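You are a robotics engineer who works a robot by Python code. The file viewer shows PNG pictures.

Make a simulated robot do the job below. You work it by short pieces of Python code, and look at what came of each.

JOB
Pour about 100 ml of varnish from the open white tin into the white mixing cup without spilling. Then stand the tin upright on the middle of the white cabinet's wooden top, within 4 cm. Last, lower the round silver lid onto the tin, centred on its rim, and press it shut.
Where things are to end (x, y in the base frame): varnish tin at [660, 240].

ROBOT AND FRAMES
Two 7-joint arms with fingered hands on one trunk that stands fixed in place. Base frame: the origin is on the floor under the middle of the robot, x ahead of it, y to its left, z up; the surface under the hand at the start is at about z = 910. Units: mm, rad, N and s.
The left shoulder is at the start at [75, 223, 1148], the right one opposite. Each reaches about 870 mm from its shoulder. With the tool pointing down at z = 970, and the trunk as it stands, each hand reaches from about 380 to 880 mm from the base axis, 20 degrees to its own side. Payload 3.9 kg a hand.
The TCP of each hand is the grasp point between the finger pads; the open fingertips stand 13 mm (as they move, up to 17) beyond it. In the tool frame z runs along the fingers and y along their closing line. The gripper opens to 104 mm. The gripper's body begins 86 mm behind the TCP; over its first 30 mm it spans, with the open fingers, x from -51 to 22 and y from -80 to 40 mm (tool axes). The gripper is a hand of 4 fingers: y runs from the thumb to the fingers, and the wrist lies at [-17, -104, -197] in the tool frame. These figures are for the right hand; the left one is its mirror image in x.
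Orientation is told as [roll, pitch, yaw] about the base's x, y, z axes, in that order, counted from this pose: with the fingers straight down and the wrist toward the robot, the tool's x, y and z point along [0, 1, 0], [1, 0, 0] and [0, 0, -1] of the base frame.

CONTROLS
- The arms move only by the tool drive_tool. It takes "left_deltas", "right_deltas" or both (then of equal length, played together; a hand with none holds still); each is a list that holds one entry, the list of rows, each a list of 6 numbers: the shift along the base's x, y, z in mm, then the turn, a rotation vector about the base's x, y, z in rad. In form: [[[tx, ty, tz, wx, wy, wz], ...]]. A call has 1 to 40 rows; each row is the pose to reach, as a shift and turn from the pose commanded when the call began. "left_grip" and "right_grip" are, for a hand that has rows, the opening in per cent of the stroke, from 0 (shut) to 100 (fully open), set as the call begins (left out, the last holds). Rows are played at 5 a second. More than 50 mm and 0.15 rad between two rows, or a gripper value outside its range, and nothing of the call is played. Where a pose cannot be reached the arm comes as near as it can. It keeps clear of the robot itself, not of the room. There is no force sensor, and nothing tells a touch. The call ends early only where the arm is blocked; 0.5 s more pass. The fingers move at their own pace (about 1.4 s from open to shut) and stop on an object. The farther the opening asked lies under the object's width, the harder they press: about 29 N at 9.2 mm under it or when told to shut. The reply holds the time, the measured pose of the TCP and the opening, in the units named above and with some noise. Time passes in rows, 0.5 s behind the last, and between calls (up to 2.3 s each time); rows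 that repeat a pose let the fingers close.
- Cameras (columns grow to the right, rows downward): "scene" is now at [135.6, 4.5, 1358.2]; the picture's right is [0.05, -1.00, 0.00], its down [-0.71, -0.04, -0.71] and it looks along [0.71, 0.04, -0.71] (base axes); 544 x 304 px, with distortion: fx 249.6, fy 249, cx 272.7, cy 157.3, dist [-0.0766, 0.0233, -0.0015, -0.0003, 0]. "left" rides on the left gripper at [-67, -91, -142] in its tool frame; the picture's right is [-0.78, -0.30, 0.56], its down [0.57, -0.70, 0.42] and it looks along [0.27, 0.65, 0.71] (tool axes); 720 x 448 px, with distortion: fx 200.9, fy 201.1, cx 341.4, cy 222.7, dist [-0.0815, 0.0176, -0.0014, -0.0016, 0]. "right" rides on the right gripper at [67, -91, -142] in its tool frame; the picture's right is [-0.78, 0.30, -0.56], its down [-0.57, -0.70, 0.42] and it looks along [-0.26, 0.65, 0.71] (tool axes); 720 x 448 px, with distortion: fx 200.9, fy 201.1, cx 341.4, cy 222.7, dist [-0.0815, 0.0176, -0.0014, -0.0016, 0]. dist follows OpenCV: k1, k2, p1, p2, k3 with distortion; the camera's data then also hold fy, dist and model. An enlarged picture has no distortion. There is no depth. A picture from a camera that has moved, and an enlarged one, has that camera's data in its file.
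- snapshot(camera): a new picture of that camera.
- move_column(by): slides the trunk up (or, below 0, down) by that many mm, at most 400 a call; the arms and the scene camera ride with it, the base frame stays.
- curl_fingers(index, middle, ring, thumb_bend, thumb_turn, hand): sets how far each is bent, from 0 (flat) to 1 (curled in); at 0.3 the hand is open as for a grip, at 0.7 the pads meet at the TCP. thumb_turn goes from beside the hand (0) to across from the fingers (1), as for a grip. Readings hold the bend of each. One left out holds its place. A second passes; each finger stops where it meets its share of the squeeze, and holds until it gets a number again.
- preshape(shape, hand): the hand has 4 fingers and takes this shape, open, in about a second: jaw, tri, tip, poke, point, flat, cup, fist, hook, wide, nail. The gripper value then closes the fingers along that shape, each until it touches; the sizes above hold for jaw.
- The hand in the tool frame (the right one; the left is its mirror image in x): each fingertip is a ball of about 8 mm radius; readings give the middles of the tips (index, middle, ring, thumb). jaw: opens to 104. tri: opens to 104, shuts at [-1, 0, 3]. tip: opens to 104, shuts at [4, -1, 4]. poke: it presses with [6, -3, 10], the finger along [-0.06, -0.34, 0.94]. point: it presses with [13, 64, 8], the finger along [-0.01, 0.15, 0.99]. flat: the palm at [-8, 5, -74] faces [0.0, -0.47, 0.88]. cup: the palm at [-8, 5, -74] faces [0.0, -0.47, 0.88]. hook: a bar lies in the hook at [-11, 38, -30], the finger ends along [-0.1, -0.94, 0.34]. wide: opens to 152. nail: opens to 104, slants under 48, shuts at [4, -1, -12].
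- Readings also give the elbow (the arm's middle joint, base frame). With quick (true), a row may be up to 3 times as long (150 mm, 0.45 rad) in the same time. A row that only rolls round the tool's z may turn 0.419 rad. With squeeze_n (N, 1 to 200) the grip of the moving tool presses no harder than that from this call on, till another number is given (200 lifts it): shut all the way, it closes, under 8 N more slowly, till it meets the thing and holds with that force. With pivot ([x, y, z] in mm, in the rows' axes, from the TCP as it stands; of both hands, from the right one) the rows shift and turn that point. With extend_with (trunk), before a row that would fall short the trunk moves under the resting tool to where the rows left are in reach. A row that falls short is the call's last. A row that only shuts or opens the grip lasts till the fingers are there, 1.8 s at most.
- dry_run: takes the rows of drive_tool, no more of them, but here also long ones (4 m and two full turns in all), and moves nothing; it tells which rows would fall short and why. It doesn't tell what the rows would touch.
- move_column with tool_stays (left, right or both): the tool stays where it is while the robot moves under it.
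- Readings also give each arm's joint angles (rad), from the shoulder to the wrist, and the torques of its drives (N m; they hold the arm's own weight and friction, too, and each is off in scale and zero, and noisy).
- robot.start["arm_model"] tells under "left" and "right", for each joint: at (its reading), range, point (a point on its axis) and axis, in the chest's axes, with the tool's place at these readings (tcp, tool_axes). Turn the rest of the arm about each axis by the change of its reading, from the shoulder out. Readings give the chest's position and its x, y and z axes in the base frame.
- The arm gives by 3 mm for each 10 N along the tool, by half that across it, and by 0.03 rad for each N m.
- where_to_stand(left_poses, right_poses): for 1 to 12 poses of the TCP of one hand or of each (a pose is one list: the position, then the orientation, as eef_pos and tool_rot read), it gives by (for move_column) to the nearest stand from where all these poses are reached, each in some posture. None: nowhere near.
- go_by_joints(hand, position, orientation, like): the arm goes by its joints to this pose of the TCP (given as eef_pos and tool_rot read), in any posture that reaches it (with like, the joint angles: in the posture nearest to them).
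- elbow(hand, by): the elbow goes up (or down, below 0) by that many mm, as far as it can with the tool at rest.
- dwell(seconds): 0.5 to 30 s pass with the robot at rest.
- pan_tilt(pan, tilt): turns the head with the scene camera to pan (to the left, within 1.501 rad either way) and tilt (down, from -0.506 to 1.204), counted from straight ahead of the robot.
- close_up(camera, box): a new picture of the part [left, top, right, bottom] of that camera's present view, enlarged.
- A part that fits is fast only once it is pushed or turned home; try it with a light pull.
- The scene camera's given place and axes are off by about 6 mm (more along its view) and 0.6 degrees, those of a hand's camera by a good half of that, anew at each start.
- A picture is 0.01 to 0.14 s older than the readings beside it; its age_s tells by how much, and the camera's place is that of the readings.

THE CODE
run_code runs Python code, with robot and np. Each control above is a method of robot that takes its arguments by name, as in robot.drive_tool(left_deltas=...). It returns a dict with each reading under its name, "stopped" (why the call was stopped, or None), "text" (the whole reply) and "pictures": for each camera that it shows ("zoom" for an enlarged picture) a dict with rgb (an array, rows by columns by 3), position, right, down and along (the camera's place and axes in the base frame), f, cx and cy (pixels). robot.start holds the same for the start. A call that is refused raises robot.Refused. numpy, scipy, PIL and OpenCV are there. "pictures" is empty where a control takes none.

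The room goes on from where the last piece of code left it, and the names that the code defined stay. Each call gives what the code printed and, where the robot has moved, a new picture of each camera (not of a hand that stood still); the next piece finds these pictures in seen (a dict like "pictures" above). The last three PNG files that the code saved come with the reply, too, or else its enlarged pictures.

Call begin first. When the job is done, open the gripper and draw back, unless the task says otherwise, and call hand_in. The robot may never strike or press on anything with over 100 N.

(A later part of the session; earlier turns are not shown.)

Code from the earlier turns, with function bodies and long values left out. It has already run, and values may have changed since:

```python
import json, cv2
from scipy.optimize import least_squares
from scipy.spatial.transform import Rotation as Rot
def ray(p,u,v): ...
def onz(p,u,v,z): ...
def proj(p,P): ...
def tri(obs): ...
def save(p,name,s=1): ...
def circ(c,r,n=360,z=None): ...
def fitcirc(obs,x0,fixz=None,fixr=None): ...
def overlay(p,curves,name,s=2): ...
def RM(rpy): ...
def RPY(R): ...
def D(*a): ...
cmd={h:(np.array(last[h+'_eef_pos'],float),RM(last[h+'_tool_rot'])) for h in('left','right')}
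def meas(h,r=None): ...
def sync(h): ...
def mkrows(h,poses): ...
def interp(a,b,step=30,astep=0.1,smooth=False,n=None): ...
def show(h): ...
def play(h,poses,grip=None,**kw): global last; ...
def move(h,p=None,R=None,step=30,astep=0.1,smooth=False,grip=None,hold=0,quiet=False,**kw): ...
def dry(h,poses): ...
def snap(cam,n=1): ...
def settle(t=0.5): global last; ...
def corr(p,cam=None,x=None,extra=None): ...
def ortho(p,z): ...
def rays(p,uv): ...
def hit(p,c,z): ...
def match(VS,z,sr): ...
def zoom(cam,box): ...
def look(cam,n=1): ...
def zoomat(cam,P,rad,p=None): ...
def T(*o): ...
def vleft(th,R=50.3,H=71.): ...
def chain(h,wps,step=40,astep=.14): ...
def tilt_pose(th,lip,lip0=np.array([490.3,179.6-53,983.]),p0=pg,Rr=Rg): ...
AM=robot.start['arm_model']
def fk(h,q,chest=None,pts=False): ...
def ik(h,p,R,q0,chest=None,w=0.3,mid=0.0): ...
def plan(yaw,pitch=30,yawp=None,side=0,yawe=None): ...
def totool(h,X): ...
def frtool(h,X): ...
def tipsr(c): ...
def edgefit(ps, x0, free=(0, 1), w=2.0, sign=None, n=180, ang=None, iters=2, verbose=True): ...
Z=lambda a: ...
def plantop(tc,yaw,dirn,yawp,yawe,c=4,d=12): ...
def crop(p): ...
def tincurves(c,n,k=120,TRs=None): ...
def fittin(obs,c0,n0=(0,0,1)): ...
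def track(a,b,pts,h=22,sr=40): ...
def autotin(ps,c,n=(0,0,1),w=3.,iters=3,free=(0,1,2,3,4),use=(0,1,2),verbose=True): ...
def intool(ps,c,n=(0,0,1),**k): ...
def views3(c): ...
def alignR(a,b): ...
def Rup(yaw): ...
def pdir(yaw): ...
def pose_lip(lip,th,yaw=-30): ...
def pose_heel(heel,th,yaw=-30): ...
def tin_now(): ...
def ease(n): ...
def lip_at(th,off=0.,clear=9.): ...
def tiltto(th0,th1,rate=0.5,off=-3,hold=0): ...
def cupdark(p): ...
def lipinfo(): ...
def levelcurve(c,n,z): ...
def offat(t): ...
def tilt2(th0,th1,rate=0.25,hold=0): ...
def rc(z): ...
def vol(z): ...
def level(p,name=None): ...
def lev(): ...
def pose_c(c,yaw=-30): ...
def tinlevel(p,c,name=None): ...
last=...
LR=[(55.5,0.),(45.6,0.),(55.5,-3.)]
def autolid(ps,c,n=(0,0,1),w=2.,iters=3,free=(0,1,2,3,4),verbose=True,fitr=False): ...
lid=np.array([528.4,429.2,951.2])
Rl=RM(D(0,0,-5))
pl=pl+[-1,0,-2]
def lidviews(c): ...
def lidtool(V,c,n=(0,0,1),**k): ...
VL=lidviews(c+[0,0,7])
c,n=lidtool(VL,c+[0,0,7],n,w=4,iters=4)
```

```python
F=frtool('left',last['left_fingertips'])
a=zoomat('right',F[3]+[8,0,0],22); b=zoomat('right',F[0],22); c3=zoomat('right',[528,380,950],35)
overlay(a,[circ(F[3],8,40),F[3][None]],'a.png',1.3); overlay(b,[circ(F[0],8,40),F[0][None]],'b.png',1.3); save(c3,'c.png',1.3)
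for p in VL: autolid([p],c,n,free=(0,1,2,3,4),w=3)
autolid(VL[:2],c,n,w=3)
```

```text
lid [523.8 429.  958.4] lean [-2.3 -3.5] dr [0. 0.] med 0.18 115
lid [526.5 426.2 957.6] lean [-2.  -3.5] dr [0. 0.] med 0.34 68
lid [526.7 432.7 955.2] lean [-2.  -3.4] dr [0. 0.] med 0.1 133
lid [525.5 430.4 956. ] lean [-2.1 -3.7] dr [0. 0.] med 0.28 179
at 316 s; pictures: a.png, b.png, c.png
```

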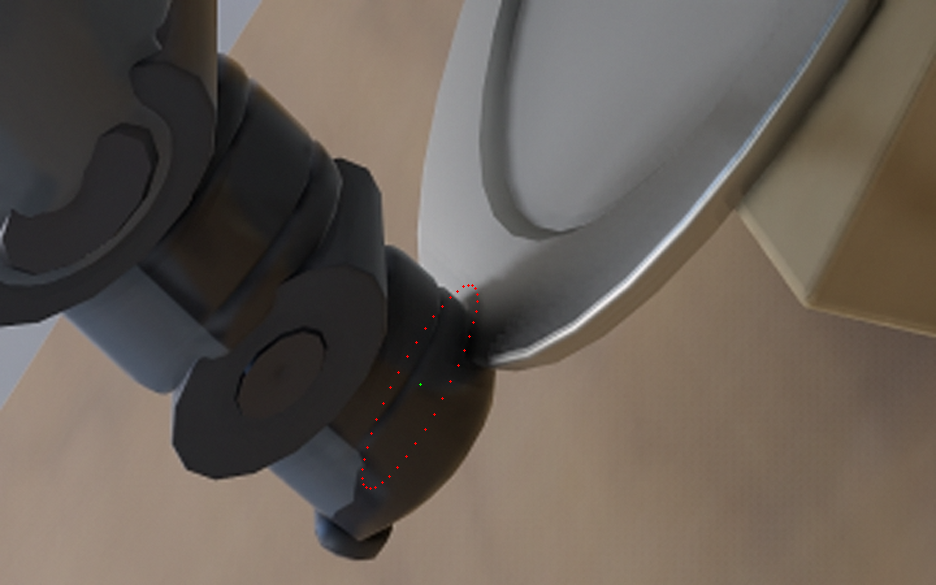

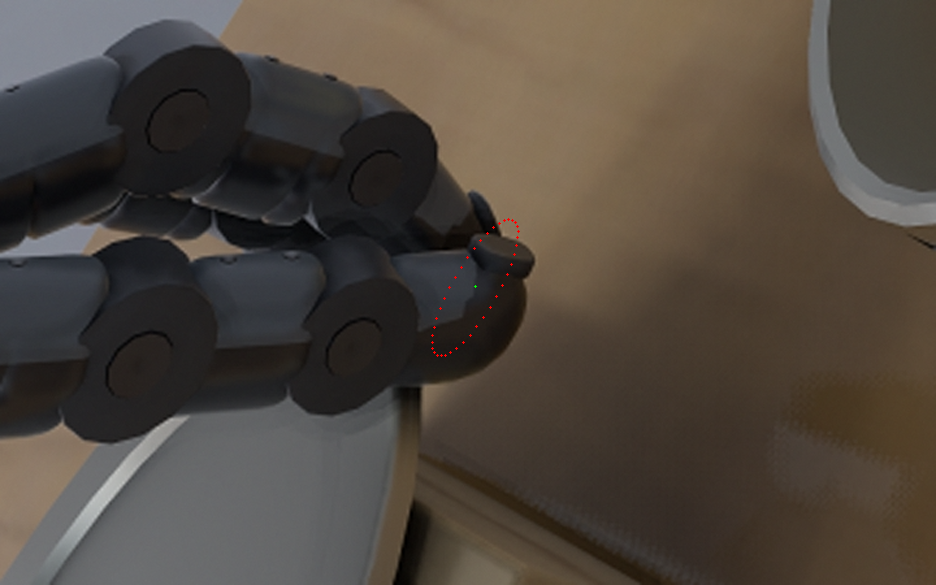

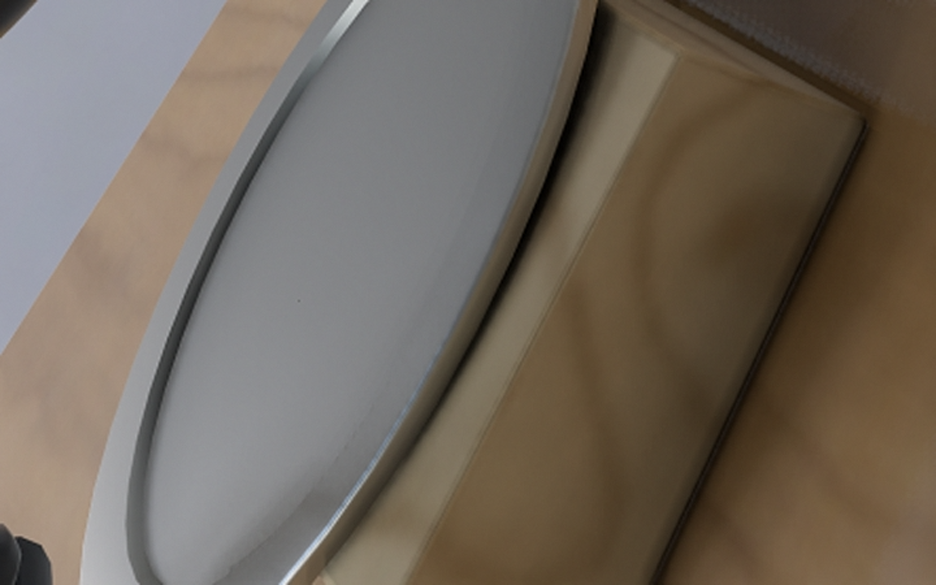

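```python
LB=[285,195,405,345]
def lid_in_hand(cL,nL,name=None,w=2.5):
    p,R=meas('left'); z=zoom('left',LB)
    # put the camera at its calibrated mount on the measured tool pose
    c,n=autolid([z],p+R@cL,R@nL,w=w,iters=4,verbose=False)
    cl=(c-p)@R; nl=n@R; F=np.array(last['left_fingertips'])
    print(last['t'],'in hand',cl.round(1),np.degrees(nl[:2]).round(1),'tip depth',((F-cl)@nl).round(1),'open',last['left_opening'])
    if name: overlay(z,tincurves(c,n,90,LR[:2])[0],name,1.5)
    return cl,nl
cL=totool('left',c); nL=n@meas('left')[1]
cL,nL=lid_in_hand(cL,nL)
for dz in(12,16):
    move('left',pl+[0,0,dz],step=2,hold=1,quiet=True); settle(0.5); cL,nL=lid_in_hand(cL,nL)
settle(5); cL,nL=lid_in_hand(cL,nL,'c.png')
F=frtool('left',last['left_fingertips']); save(zoomat('right',F[3]+[8,0,0],22),'a.png',1.3); save(zoomat('right',frtool('left',cL),80),'b.png',1.5)
```

```text
316.4 in hand [ 9.2 -0.7 -1. ] [-3.5 -1.7] tip depth [-4.9 -5.6 -6.1 -0.1] open 104.9
318.0 in hand [ 9.6 -0.3 -0.5] [-3.6 -2.2] tip depth [-3.5 -5.6 -5.1  1.9] open 100.8
319.6 in hand [10.9  2.   9.5] [-19.8 -13.1] tip depth [  0.7  -6.8 -13.2  17.8] open 92.3
324.6 in hand [ 7.2 -3.4 11.9] [-34.1 -18.6] tip depth [  6.4  -4.2 -19.2  17.6] open 32.0
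at 325 s; pictures: scene, left, c.png, a.png, b.png
```

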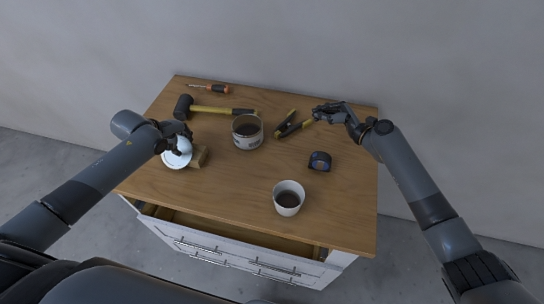

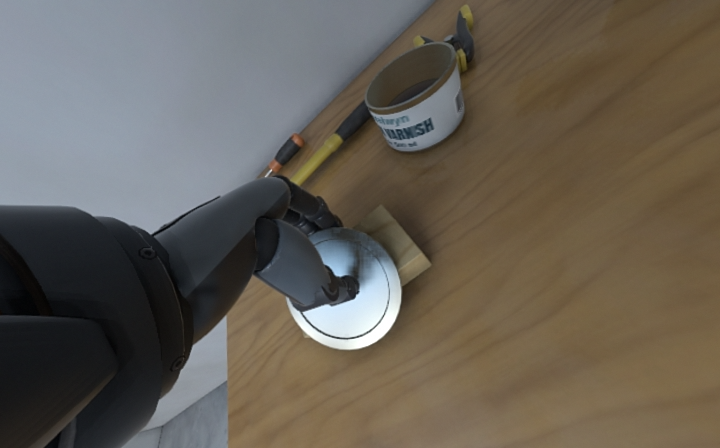

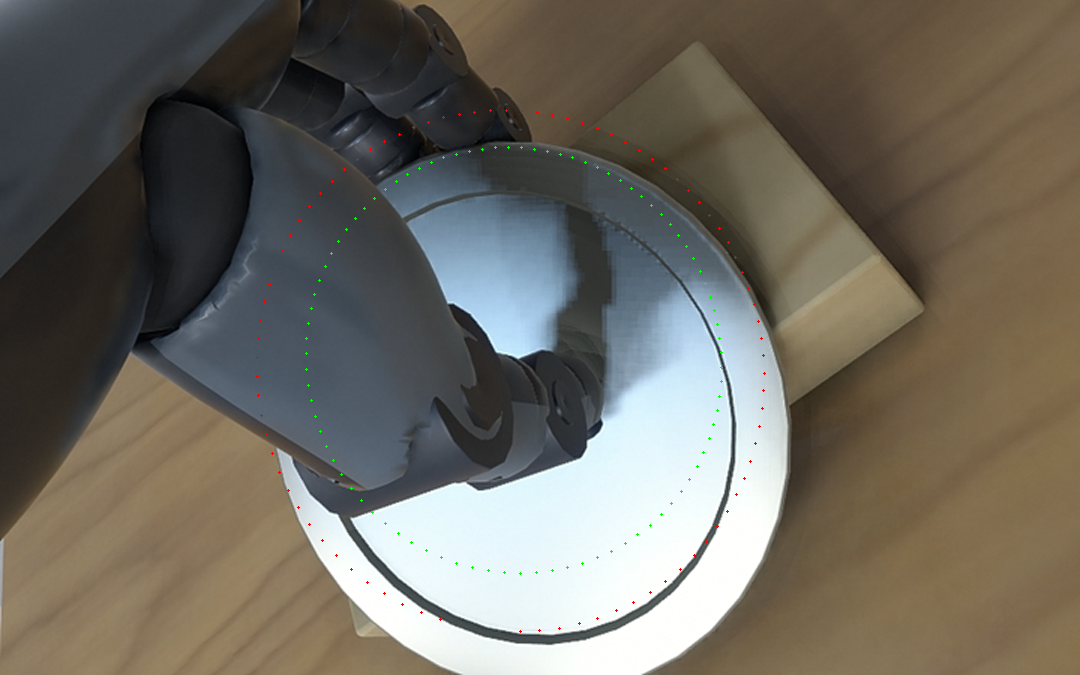

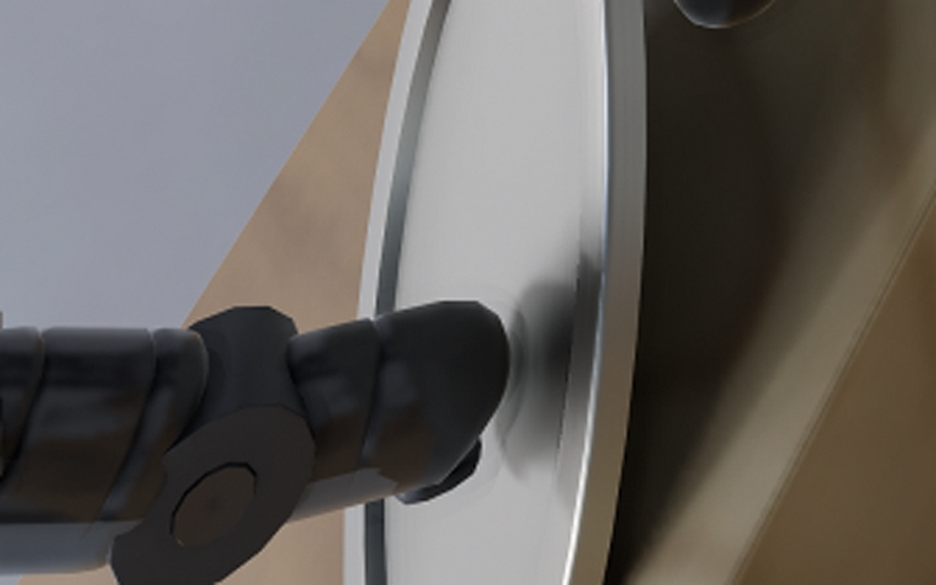

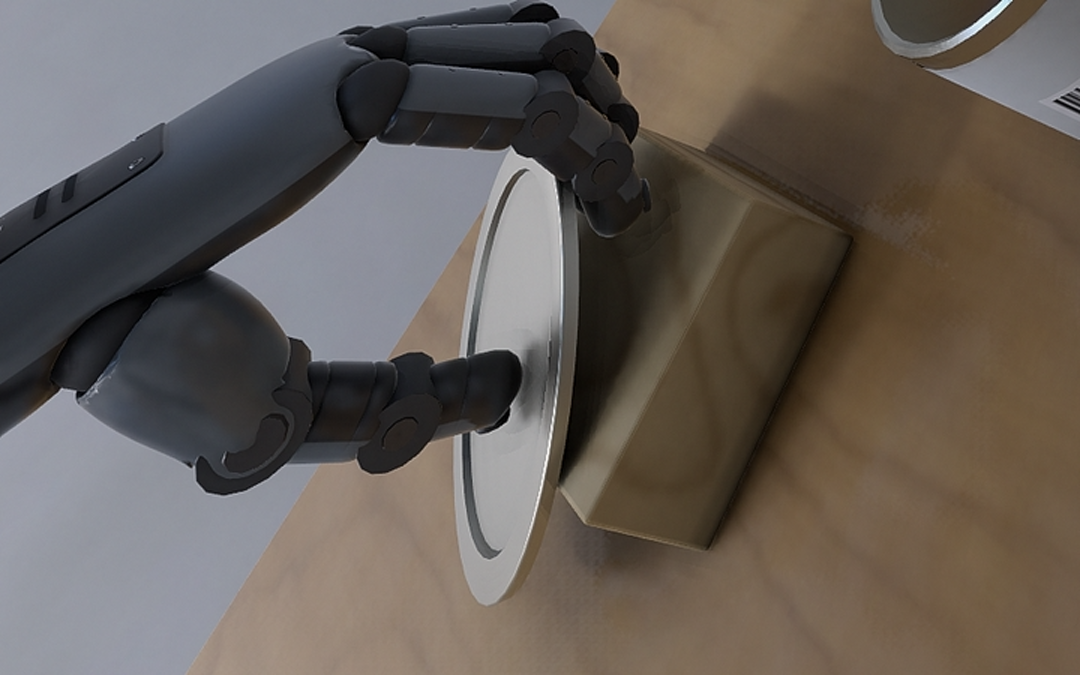

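```python
print(last['left_fingertips'],last['left_bend'],last['left_joint torques']); F=frtool('left',last['left_fingertips']); print(F.round(1))
cc=np.array([505,430,950.]); VL=[zoomat('scene',cc,95),zoomat('right',cc,85),zoomat('left',cc,85)]
for p,nm in zip(VL,'abc'): save(p,nm+'.png',2 if nm=='a' else 1.5)
```

```text
[[-8.7, 24.5, 3.8], [10.7, 25.4, 2.1], [33.4, 34.9, -0.1], [-0.4, -23.2, 2.8]] [0.57, 0.57, 0.49, 0.58, 1.0] [3.72, 8.44, 5.31, 3.43, -0.65, 0.1, -0.16]
[[549.2 411.6 963.8]
 [551.8 430.9 965.6]
 [563.3 452.6 967.9]
 [502.4 424.  965.2]]
at 325 s; pictures: a.png, b.png, c.png
```

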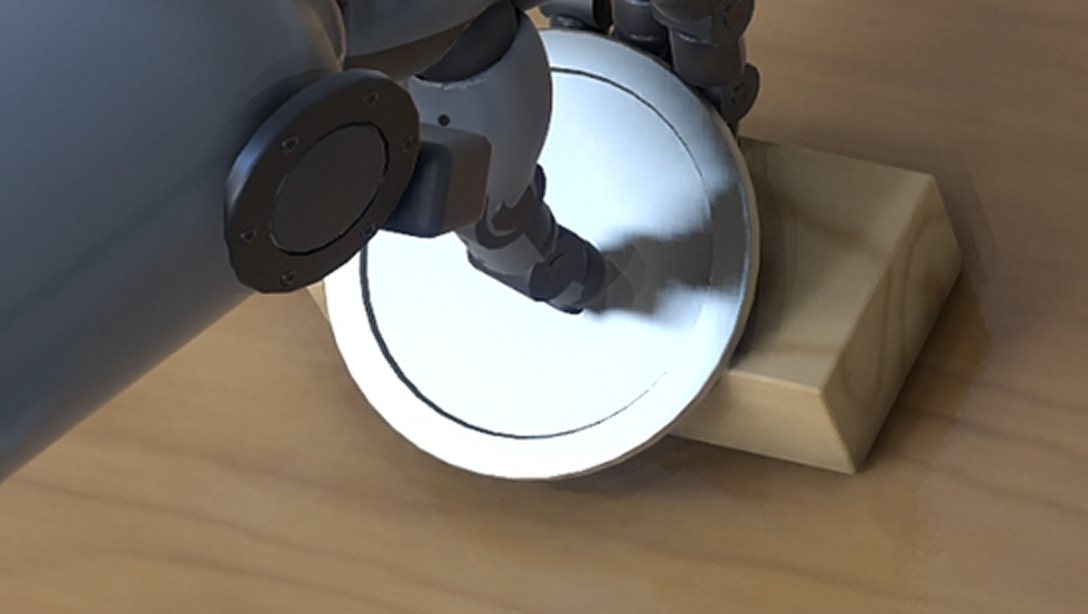

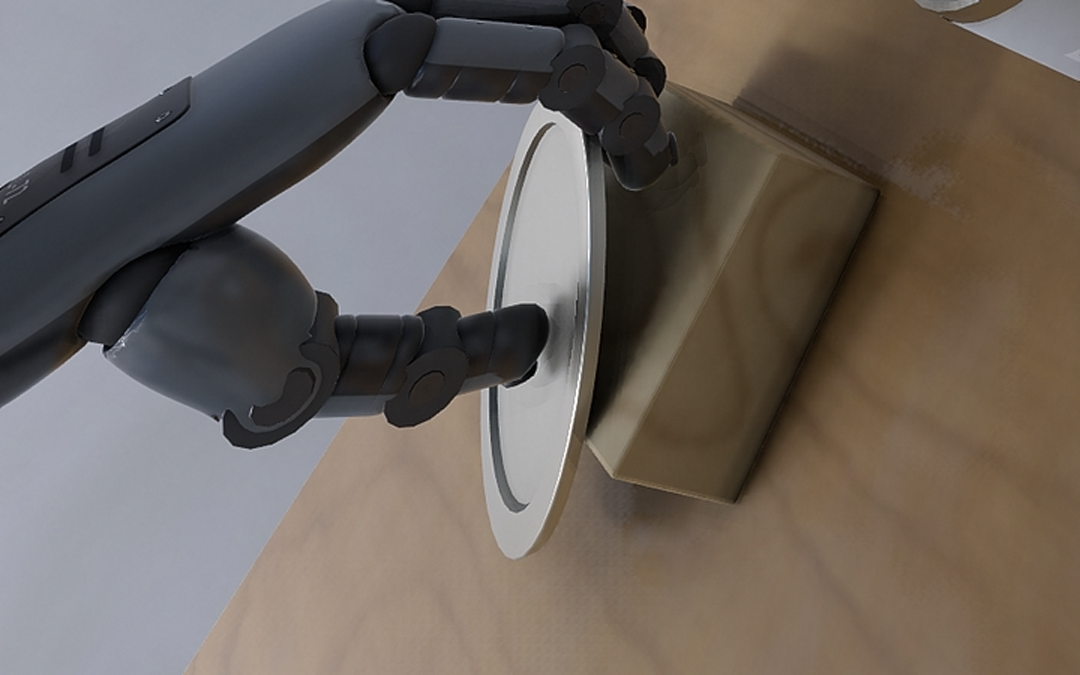

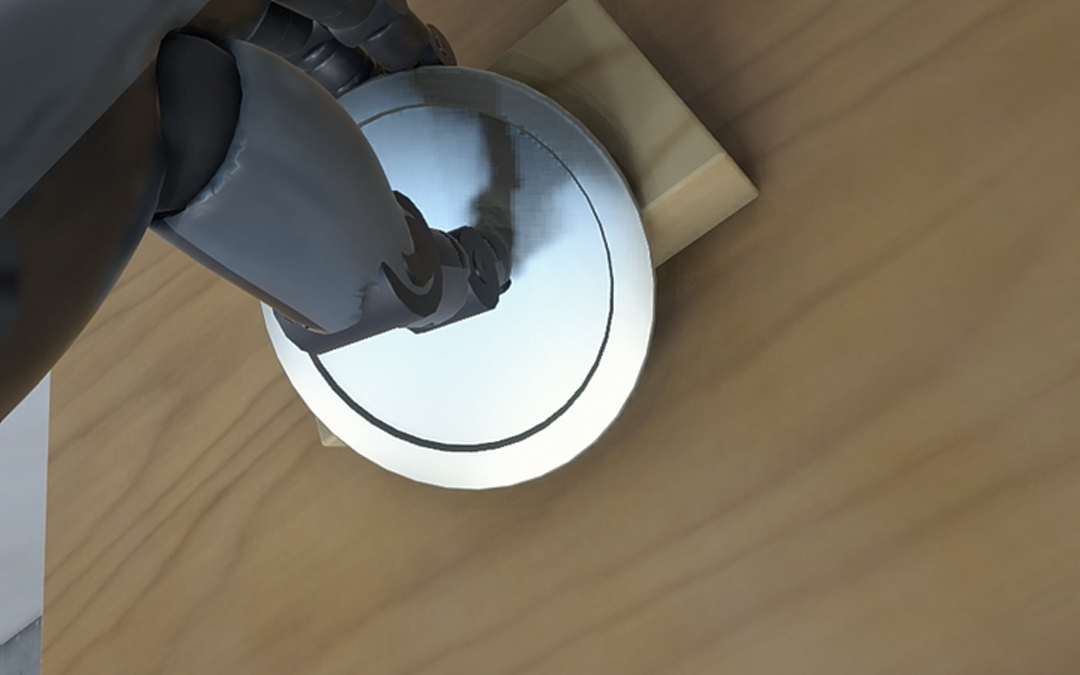

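```python
def fitlid(obs,c0,n0):
    def res(x):
        n=np.array([x[3],x[4],1.]);n/=np.linalg.norm(n); o=[]
        for p,r,pts,s in obs:
            d_=rays(p,(np.array(pts,float)+.5)/s-.5)@np.array([p['right'],p['down'],p['along']])
            X=p['position']+d_*(((x[:3]-p['position'])@n)/(d_@n))[:,None]
            o.append(np.linalg.norm(X-x[:3],axis=1)-r)
        return np.concatenate(o)
    o=least_squares(res,np.r_[c0,n0[0]/n0[2],n0[1]/n0[2]],loss='soft_l1',f_scale=.5)
    n=np.array([o.x[3],o.x[4],1.]);n/=np.linalg.norm(n)
    return o.x[:3],n,np.sqrt(np.mean(o.fun**2))
c,n,e=fitlid([(VL[0],55.6,[(545,29),(660,62),(735,145),(757,250),(720,365),(640,445),(530,478),(420,447),(350,370),(325,290)],2),(VL[2],55.6,[(350,92),(440,66),(550,103),(625,185),(655,290),(625,400),(560,463),(470,489),(370,463),(300,395),(262,310)],1.5),(VL[1],55.6,[(535,106),(500,200),(483,330),(482,440),(492,520),(515,558)],1.5)],[505,430,955],[-.45,0,.9])
print(c,np.degrees(np.arctan2(n[:2],n[2])),e)
c,n=autolid(VL,c,n,w=2); print('tips over lid top',((F-c)@n).round(1),'r',np.linalg.norm(np.cross(F-c,n),axis=1).round(1))
print('block edge under top',((np.array([494.3,430,946.8])-c)@n).round(1))
cs=tincurves(c,n,90,LR)[0]; print(cs[0][cs[0][:,2].argmax()],cs[2][cs[2][:,2].argmin()])
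print(T((VL[0],820,389,2),(VL[1],613,476,1.5),(VL[2],724,153,1.5)),T((VL[0],932,176,2),(VL[1],779,153,1.5)))
for p,nm in zip(VL,'abc'): overlay(p,tincurves(c,n,90,LR[:2])[0],nm+'.png',1.5)
```

```text
[508.81711894 437.22497765 959.3051628 ] [-30.31953742  -2.46807995] 0.8160726597617195
lid [508.7 437.8 958.9] lean [-29.7  -1.8] dr [0. 0.] med 0.29 396
tips over lid top [-16.  -16.4 -21.    9. ] r [45.8 41.1 53.3 13.7]
block edge under top -2.7
[555.95918085 441.69831663 987.65902298] [462.91290991 434.05483758 927.54272991]
(array([494.4, 359.3, 946.8]), array([0.9, 1.1, 0.8])) (array([562.5, 358.4, 947.5]), array([0.1, 0.1]))
at 325 s; pictures: a.png, b.png, c.png
```

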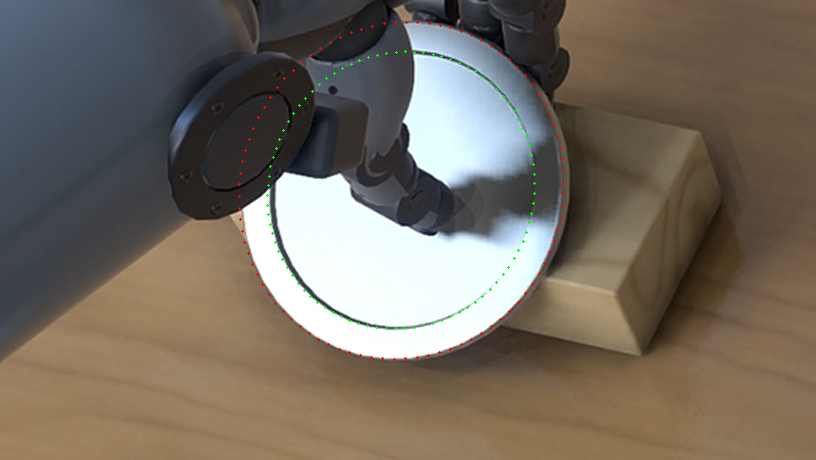

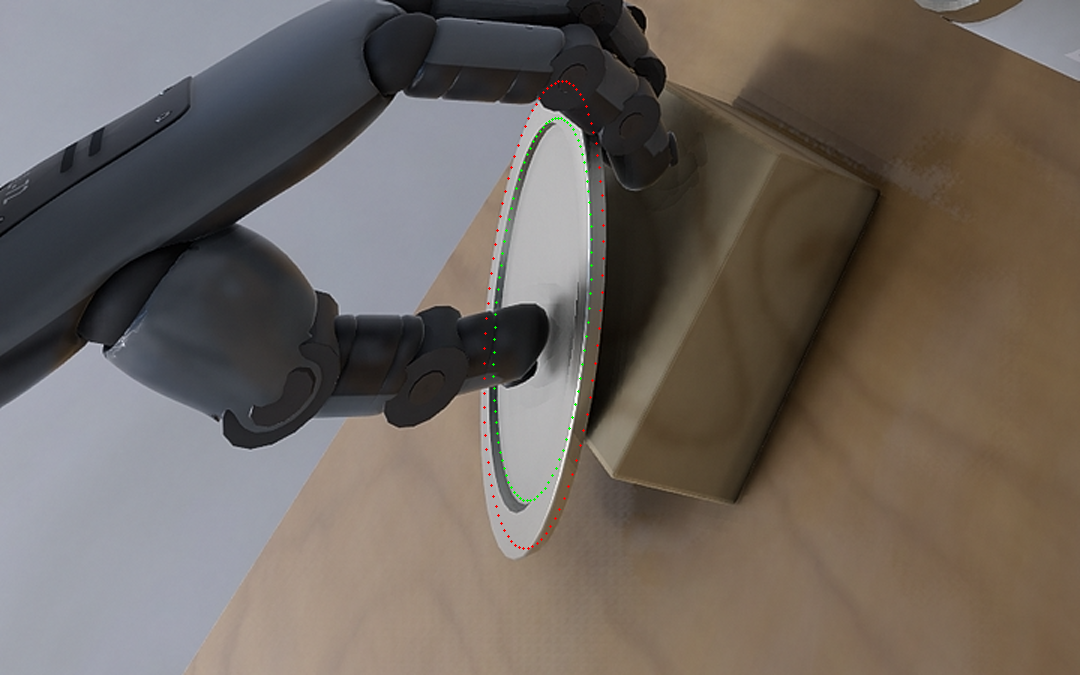

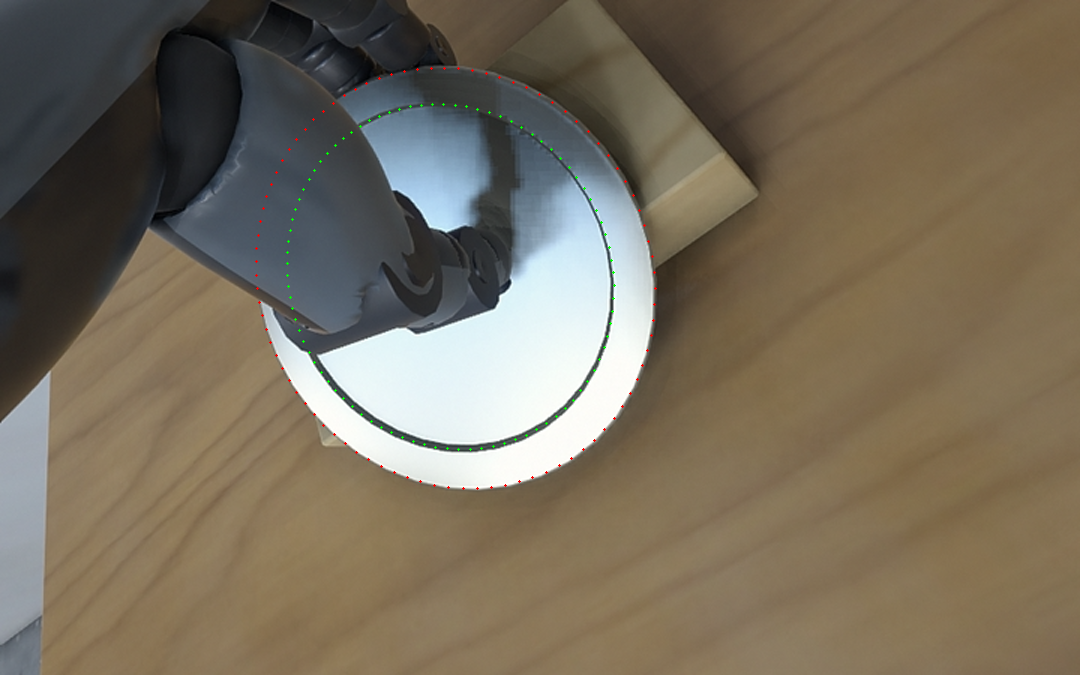

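```python
piv=np.array([494.3,430,946.8]); p0,R_=cmd['left']
def about(deg):
    Q=Rot.from_rotvec([0,np.radians(deg),0]).as_matrix(); return (piv+Q@(p0-piv),Q@R_)
play('left',[about(a) for a in(1,2,3,4,5,5)]); show('left')
ims=[zoomat('right',cc,85)['rgb']]
for b in(0.52,0.47,0.42):
    last=robot.curl_fingers(index=b,middle=b,ring=min(b,0.46),hand='left'); print(last['left_bend'],frtool('left',last['left_fingertips']).round())
    ims.append(zoomat('right',cc,85)['rgb'])
save(np.vstack([np.hstack(ims[:2]),np.hstack(ims[2:])]),'a.png'); save(zoomat('scene',cc,95),'b.png',1.5)
```

```text
left t 325.8 pos [527.3, 422.5, 965.4] rpy [-0.3  5.2 -4.9] open 32.0 cmd [527.1 423.3 959.1] [-0.4  5.  -5. ] elbow [95.0, 456.3, 1220.4] q [-0.009, 0.96, -0.244, 1.728, 0.812, -0.913, 0.227] chest [-0.9, -1.4, 1392.8]
[0.52, 0.52, 0.46, 0.55, 1.0] [[558. 410. 956.]
 [559. 432. 956.]
 [570. 453. 960.]
 [504. 426. 963.]]
[0.46, 0.47, 0.46, 0.52, 1.0] [[563. 410. 957.]
 [563. 431. 956.]
 [568. 454. 960.]
 [502. 426. 962.]]
[0.42, 0.42, 0.42, 0.5, 1.0] [[571. 407. 954.]
 [574. 429. 955.]
 [575. 450. 958.]
 [503. 425. 962.]]
at 329 s; pictures: scene, left, a.png, b.png
```

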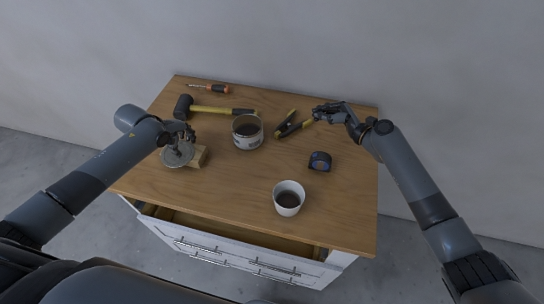

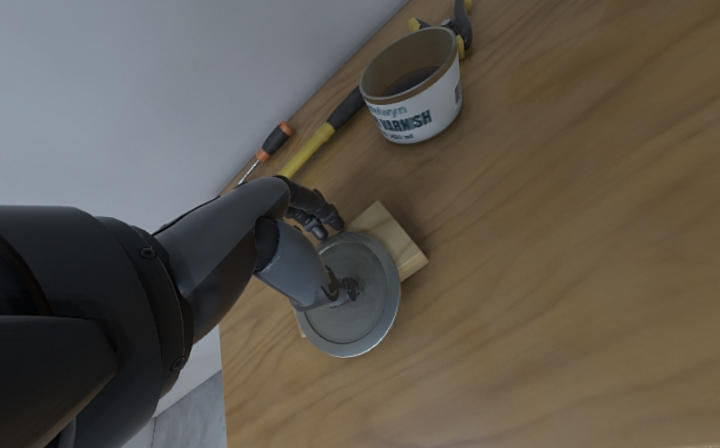

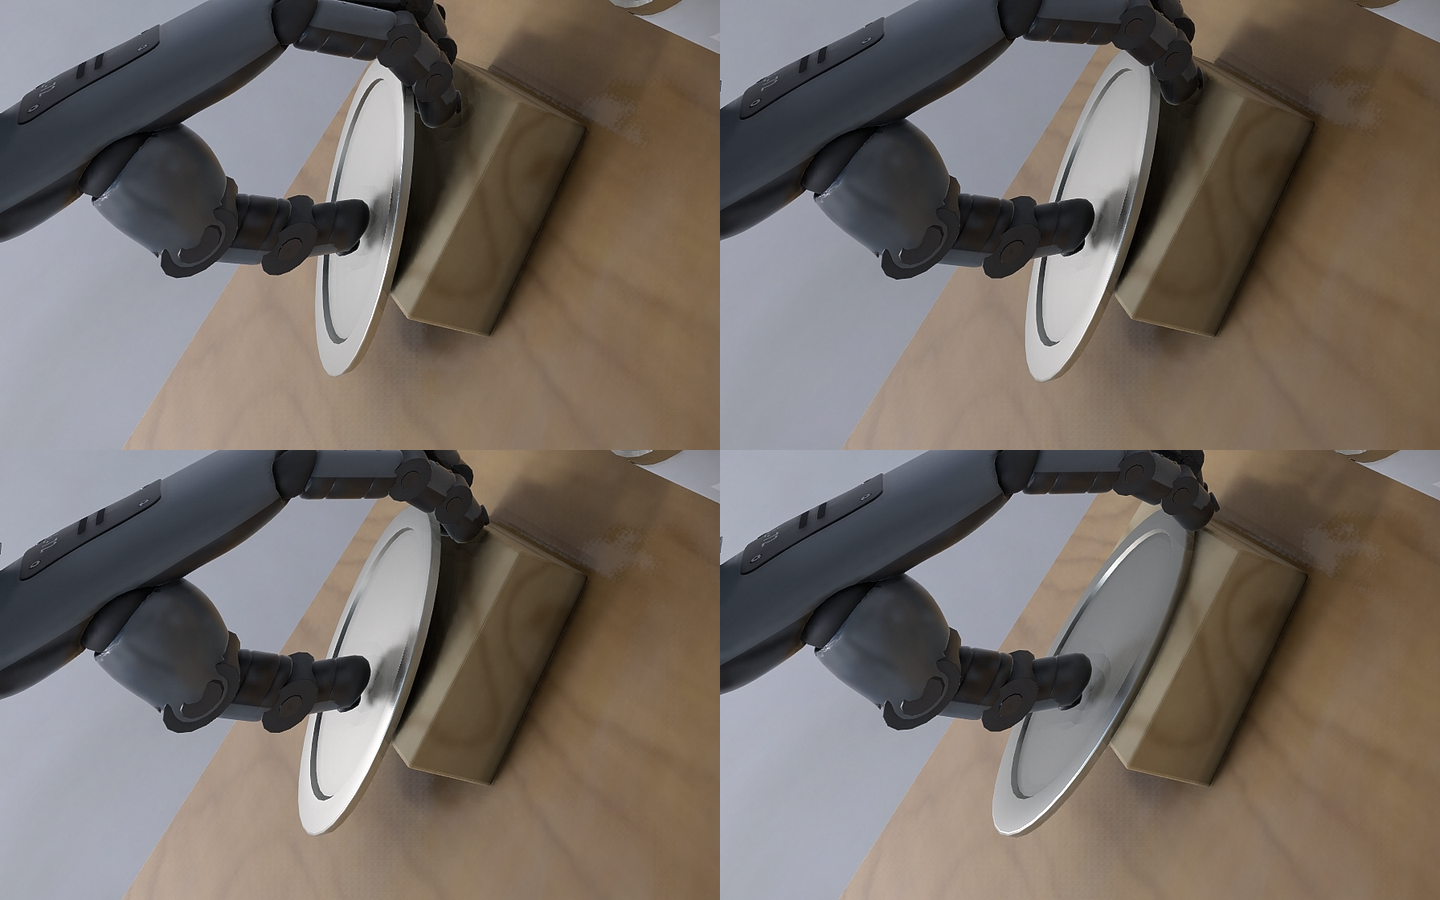

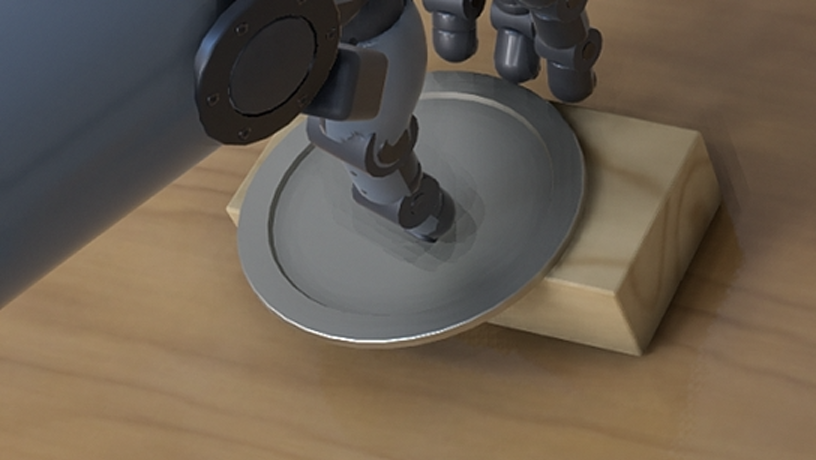

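```python
move('left',cmd['left'][0]+[0,0,25],step=4,smooth=True)
move('left',cmd['left'][0]+[0,0,90],step=20,hold=1)
lid=np.array([507,437,951.2]); VL=lidviews(lid); c,n=autolid(VL,lid,w=5,iters=4)
for p in VL: autolid([p],[c[0],c[1],951.2],free=(0,1),w=3)
overlay(VL[0],tincurves(c,n,90,LR[:2])[0],'a.png',1.5); save(VL[1],'b.png',1.5)
def Rpu(t,yaw=0):
    t=np.radians(t); return Z(yaw)@np.array([[0,-1,0],[-np.sin(t),0,-np.cos(t)],[np.cos(t),0,-np.sin(t)]]).T
rng=np.random.default_rng(0); lim=np.array(AM['left']['range'])
for yaw in(0,-20,20):
  sols=[]
  for k in range(14):
    qq,e,mg=ik('left',np.array([468,440,949.]),Rpu(30,yaw),rng.uniform(lim[:,0],lim[:,1])*.7,w=0.02,mid=3)
    if e<1 and not any(np.abs(qq-s_).max()<.8 for s_ in sols):
        sols.append(qq); ms=[mg]; q2=qq
        for p,R in[(np.array([468,440,1030.]),Rpu(30,yaw)),(np.array([500,400,1030.]),Rpu(0,yaw)),(np.array([595,245,986.]),Rpu(0,min(yaw,0)))]:
            q2,e2,m2=ik('left',p,R,q2,w=.2,mid=3); ms.append(m2 if e2<1 else -1)
        print(yaw,qq.round(2),np.round(ms,2),fk('left',qq,None,True)[2][3].round(),q2.round(2))
```

```text
left t 331.6 pos [527.7, 423.8, 985.0] rpy [-0.6  4.9 -4.9] open 54.2 cmd [527.1 423.3 984.1] [-0.4  5.  -5. ] elbow [92.3, 460.4, 1226.4] q [-0.024, 0.99, -0.209, 1.777, 0.838, -0.942, 0.239] chest [0.8, -0.5, 1392.1]
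left t 333.1 pos [525.8, 423.6, 1075.1] rpy [-0.6  4.9 -4.9] open 54.2 cmd [ 527.1  423.3 1074.1] [-0.4  5.  -5. ] elbow [91.1, 478.8, 1258.0] q [-0.037, 1.107, -0.065, 1.934, 0.96, -1.101, 0.286] chest [0.8, -0.5, 1392.1]
lid [509.  438.7 951.5] lean [1.9 0.9] dr [0. 0.] med 0.24 283
lid [507.7 437.1 951.2] lean [0. 0.] dr [0. 0.] med 0.21 141
lid [506.  438.3 951.2] lean [0. 0.] dr [0. 0.] med 0.24 90
lid [509.3 439.  951.2] lean [0. 0.] dr [0. 0.] med 0.31 185
0 [ 0.35  1.59 -1.1   1.7  -1.86  0.43  0.42] [0.82 0.65 0.56 0.  ] [ 127.  508. 1383.] [-0.16 -0.17  0.24  1.73 -2.86  0.68 -0.51]
0 [ 0.46  1.63 -1.42  1.98  0.47 -0.41 -1.87] [0.53 0.32 0.59 0.77] [ 127.  509. 1394.] [ 0.37  1.02 -1.18  1.75 -0.36 -0.76 -1.42]
0 [-0.06 -0.1   0.47  1.89  0.13 -1.44  2.65] [0.3  0.3  0.29 0.04] [  79.  207. 1102.] [-0.14 -0.3   0.02  1.76 -0.15 -0.69  2.96]
-20 [-0.11  0.11  0.43  1.85  0.42 -1.51  2.4 ] [0.5  0.32 0.48 0.34] [  65.  267. 1105.] [-0.12 -0.06  0.06  1.82  0.42 -0.89  2.55]
-20 [ 0.88  1.66 -1.91  1.91  0.66 -0.15 -2.31] [0.6  0.19 0.7  0.85] [ 147.  504. 1421.] [ 0.34  1.14 -1.14  1.67 -0.53 -0.29 -1.41]
-20 [ 0.2   1.59 -1.03  1.6  -1.26  0.36 -0.55] [0.92 0.74 0.69 0.85] [ 111.  510. 1378.] [ 0.36  1.15 -1.16  1.66 -0.55 -0.29 -1.37]
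-20 [ 1.27 -0.12  2.14  1.65 -0.73 -1.35  1.22] [0.28 0.31 0.3  0.01] [ 347.  154. 1286.] [ 1.6  -0.3   2.56  1.69 -0.26 -1.21  0.98]
-20 [ 1.25 -0.17  2.36  1.89  2.57  1.39 -2.23] [ 0.21  0.21 -1.   -1.  ] [ 336.  141. 1272.] [ 1.49 -0.37  2.57  1.74  2.86  1.3  -2.2 ]
20 [ 0.   -0.26  0.48  1.88 -0.16 -1.36  2.95] [0.05 0.07 0.   0.04] [  97.  162. 1109.] [-0.14 -0.3   0.02  1.76 -0.15 -0.69  2.96]
20 [ 0.44  1.53 -1.1   1.77 -2.19  0.66  1.07] [0.67 0.59 0.   0.  ] [ 143.  505. 1373.] [-0.16 -0.17  0.24  1.73 -2.86  0.68 -0.51]
20 [ 1.52 -0.22  2.4   1.77 -0.77 -0.9   1.8 ] [ 0.16  0.15  0.   -1.  ] [ 351.  106. 1341.] [ 1.63 -0.4   2.57  1.71 -0.07 -0.96  1.15]
20 [ 0.3   1.53 -1.18  2.01  0.47 -0.7  -1.6 ] [0.5  0.31 0.48 0.77] [ 123.  507. 1361.] [ 0.35  1.01 -1.16  1.75 -0.35 -0.75 -1.44]
20 [ 1.45 -0.33  2.57  1.99  2.73  0.98 -1.63] [ 0.  0. -1. -1.] [ 329.   82. 1311.] [ 1.55 -0.4   2.57  1.71  2.86  1.03 -1.9 ]
at 333 s; pictures: scene, left, a.png, b.png
```

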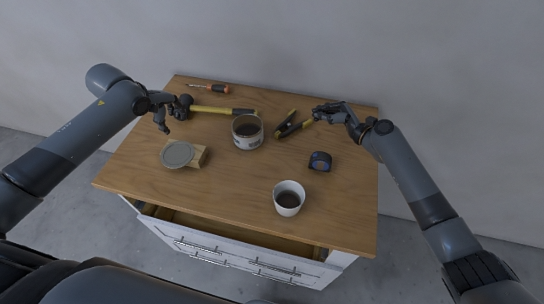

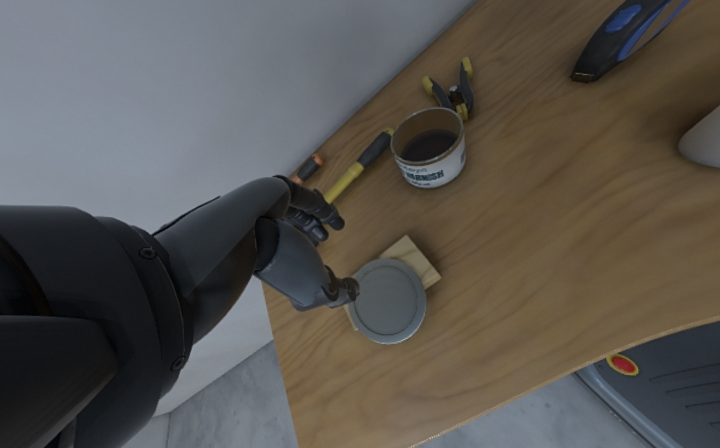

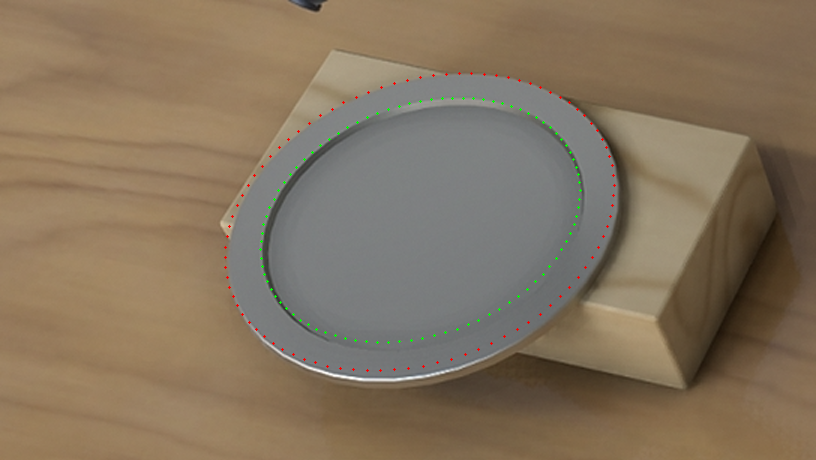

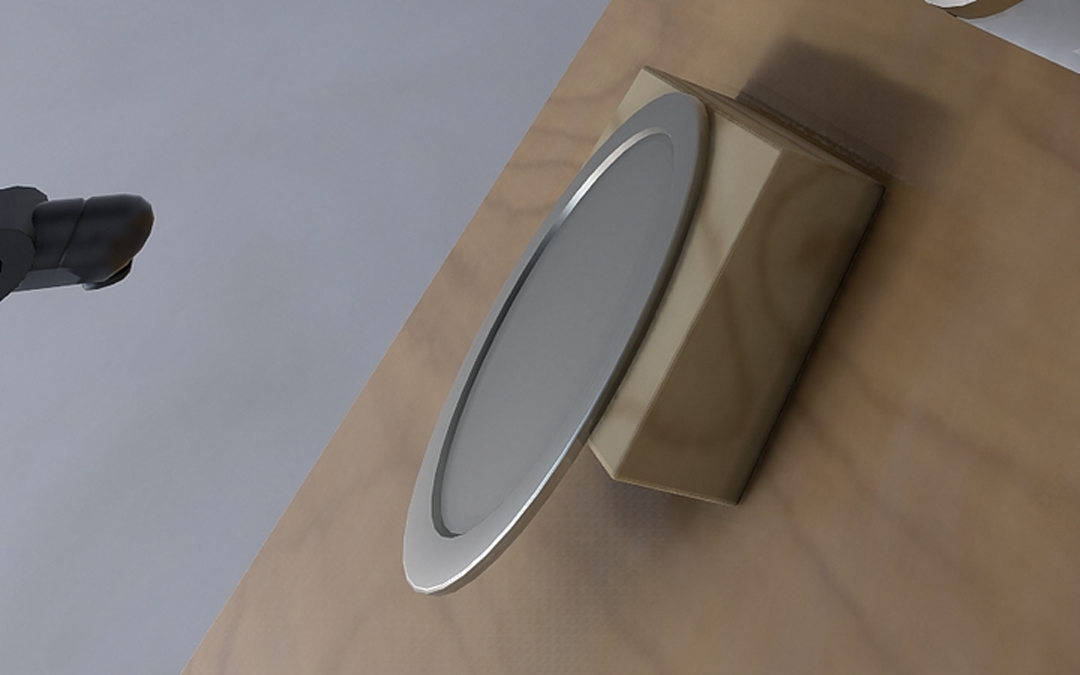

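```python
lid=np.array([507.5,438.2,951.2])
move('left',[500,440,1170],RM(D(0,0,-5)))
last=robot.preshape(shape='jaw',hand='left')
move('left',grip=25,squeeze_n=200,quiet=True)
hp=np.array([450,440,1120.]); hR=Rpu(30)
ql=ik('left',hp,hR,np.array([0.46,1.63,-1.42,1.98,0.47,-0.41,-1.87]),w=.5,mid=3); print(ql)
print(robot.where_to_stand(left_poses=[list(map(float,np.r_[hp,RPY(hR)]))])['text'])
last=robot.go_by_joints(hand='left',position=list(map(float,hp)),orientation=list(map(float,RPY(hR))),like=list(map(float,ql[0])))
print(last['stopped']); cmd['left']=(hp,hR); show('left'); print(np.abs(meas('left')[1]-hR).max())
W=[(np.array([425,440,1000.]),hR),(np.array([425,440,952.]),hR),(np.array([468,440,950.]),hR),(np.array([472,440,1000.]),hR),(np.array([490,400,1040.]),Rpu(0)),(np.array([590,245,1020.]),Rpu(0)),(np.array([590,245,986.]),Rpu(0))]
print(dry('left',chain('left',W)))
```

```text
left t 334.4 pos [498.8, 440.4, 1172.0] rpy [ 0.   0.2 -5. ] open 54.2 cmd [ 500.  440. 1170.] [ 0.  0. -5.] elbow [57.2, 492.4, 1287.6] q [-0.215, 1.175, 0.276, 2.112, 1.098, -1.187, 0.272] chest [0.4, -0.6, 1392.1]
(array([ 0.13747799,  2.22900784, -0.83634038,  2.39768528,  1.10522595,
       -0.36460442, -2.16739667]), np.float64(0.06672311915601889), np.float64(0.11558472064504732))
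by: 0.0
None
left t 340.5 pos [450.7, 440.0, 1119.0] rpy [ -0.2  59.9 179.7] open 24.5 cmd [ 450.  440. 1120.] [  0.  60. 180.] elbow [87.0, 462.2, 1558.3] q [0.094, 2.239, -0.801, 2.395, 1.093, -0.351, -2.149] chest [0.7, -0.5, 1392.2]
0.00280211037662907
every row is in reach
left fingertips at the last pose, as now bent (base frame): [[594.0, 254.0, 965.0], [594.0, 234.0, 966.0], [590.0, 214.0, 965.0], [593.0, 245.0, 1008.0]]
at 341 s; pictures: scene, left
```

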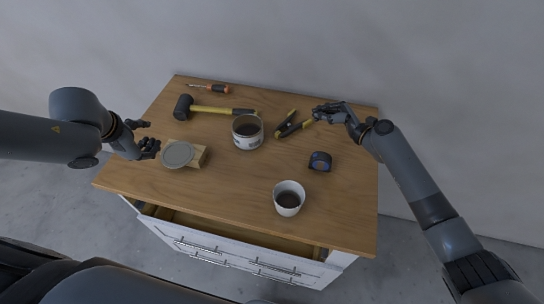

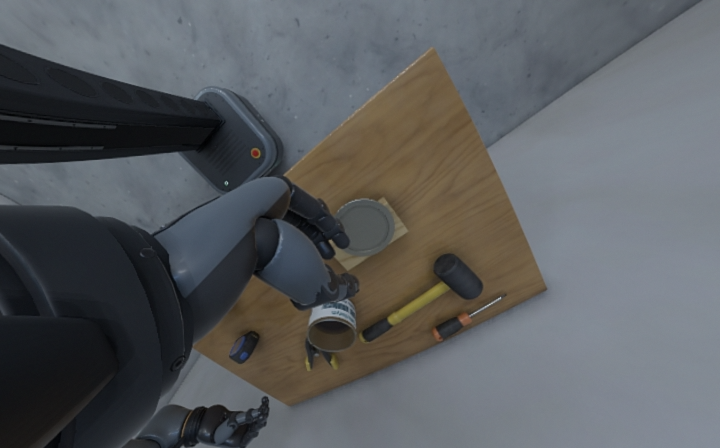

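```python
last=robot.curl_fingers(index=0.66,middle=0.66,ring=0.66,thumb_bend=0.52,hand='left'); settle(.5); print(last['left_fingertips'],last['left_bend'])
move('left',[425,440,985],hR,step=20,smooth=True,hold=1)
print(frtool('left',last['left_fingertips']).round(1))
cc=frtool('left',[10,15,-25]); VH=[zoomat('scene',cc,80),zoomat('right',cc,75)]
save(VH[0],'a.png',2); save(VH[1],'b.png',1.5)
```

```text
[[-8.1, 13.6, 3.5], [10.7, 12.9, 3.8], [30.4, 13.7, 0.1], [2.0, -32.3, 3.4]] [0.66, 0.66, 0.66, 0.57, 1.0]
left t 344.4 pos [424.4, 439.9, 985.0] rpy [ -0.2  60.  179.9] open 30.4 cmd [425. 440. 985.] [  0.  60. 180.] elbow [86.4, 512.3, 1430.4] q [0.0, 1.791, -0.99, 2.155, 0.424, -0.415, -1.843] chest [0.8, -0.4, 1392.2]
[[ 420.6  448.   971.5]
 [ 421.3  429.2  971.9]
 [ 417.7  409.5  973. ]
 [ 443.5  437.9 1011.3]]
at 344 s; pictures: scene, left, a.png, b.png
```

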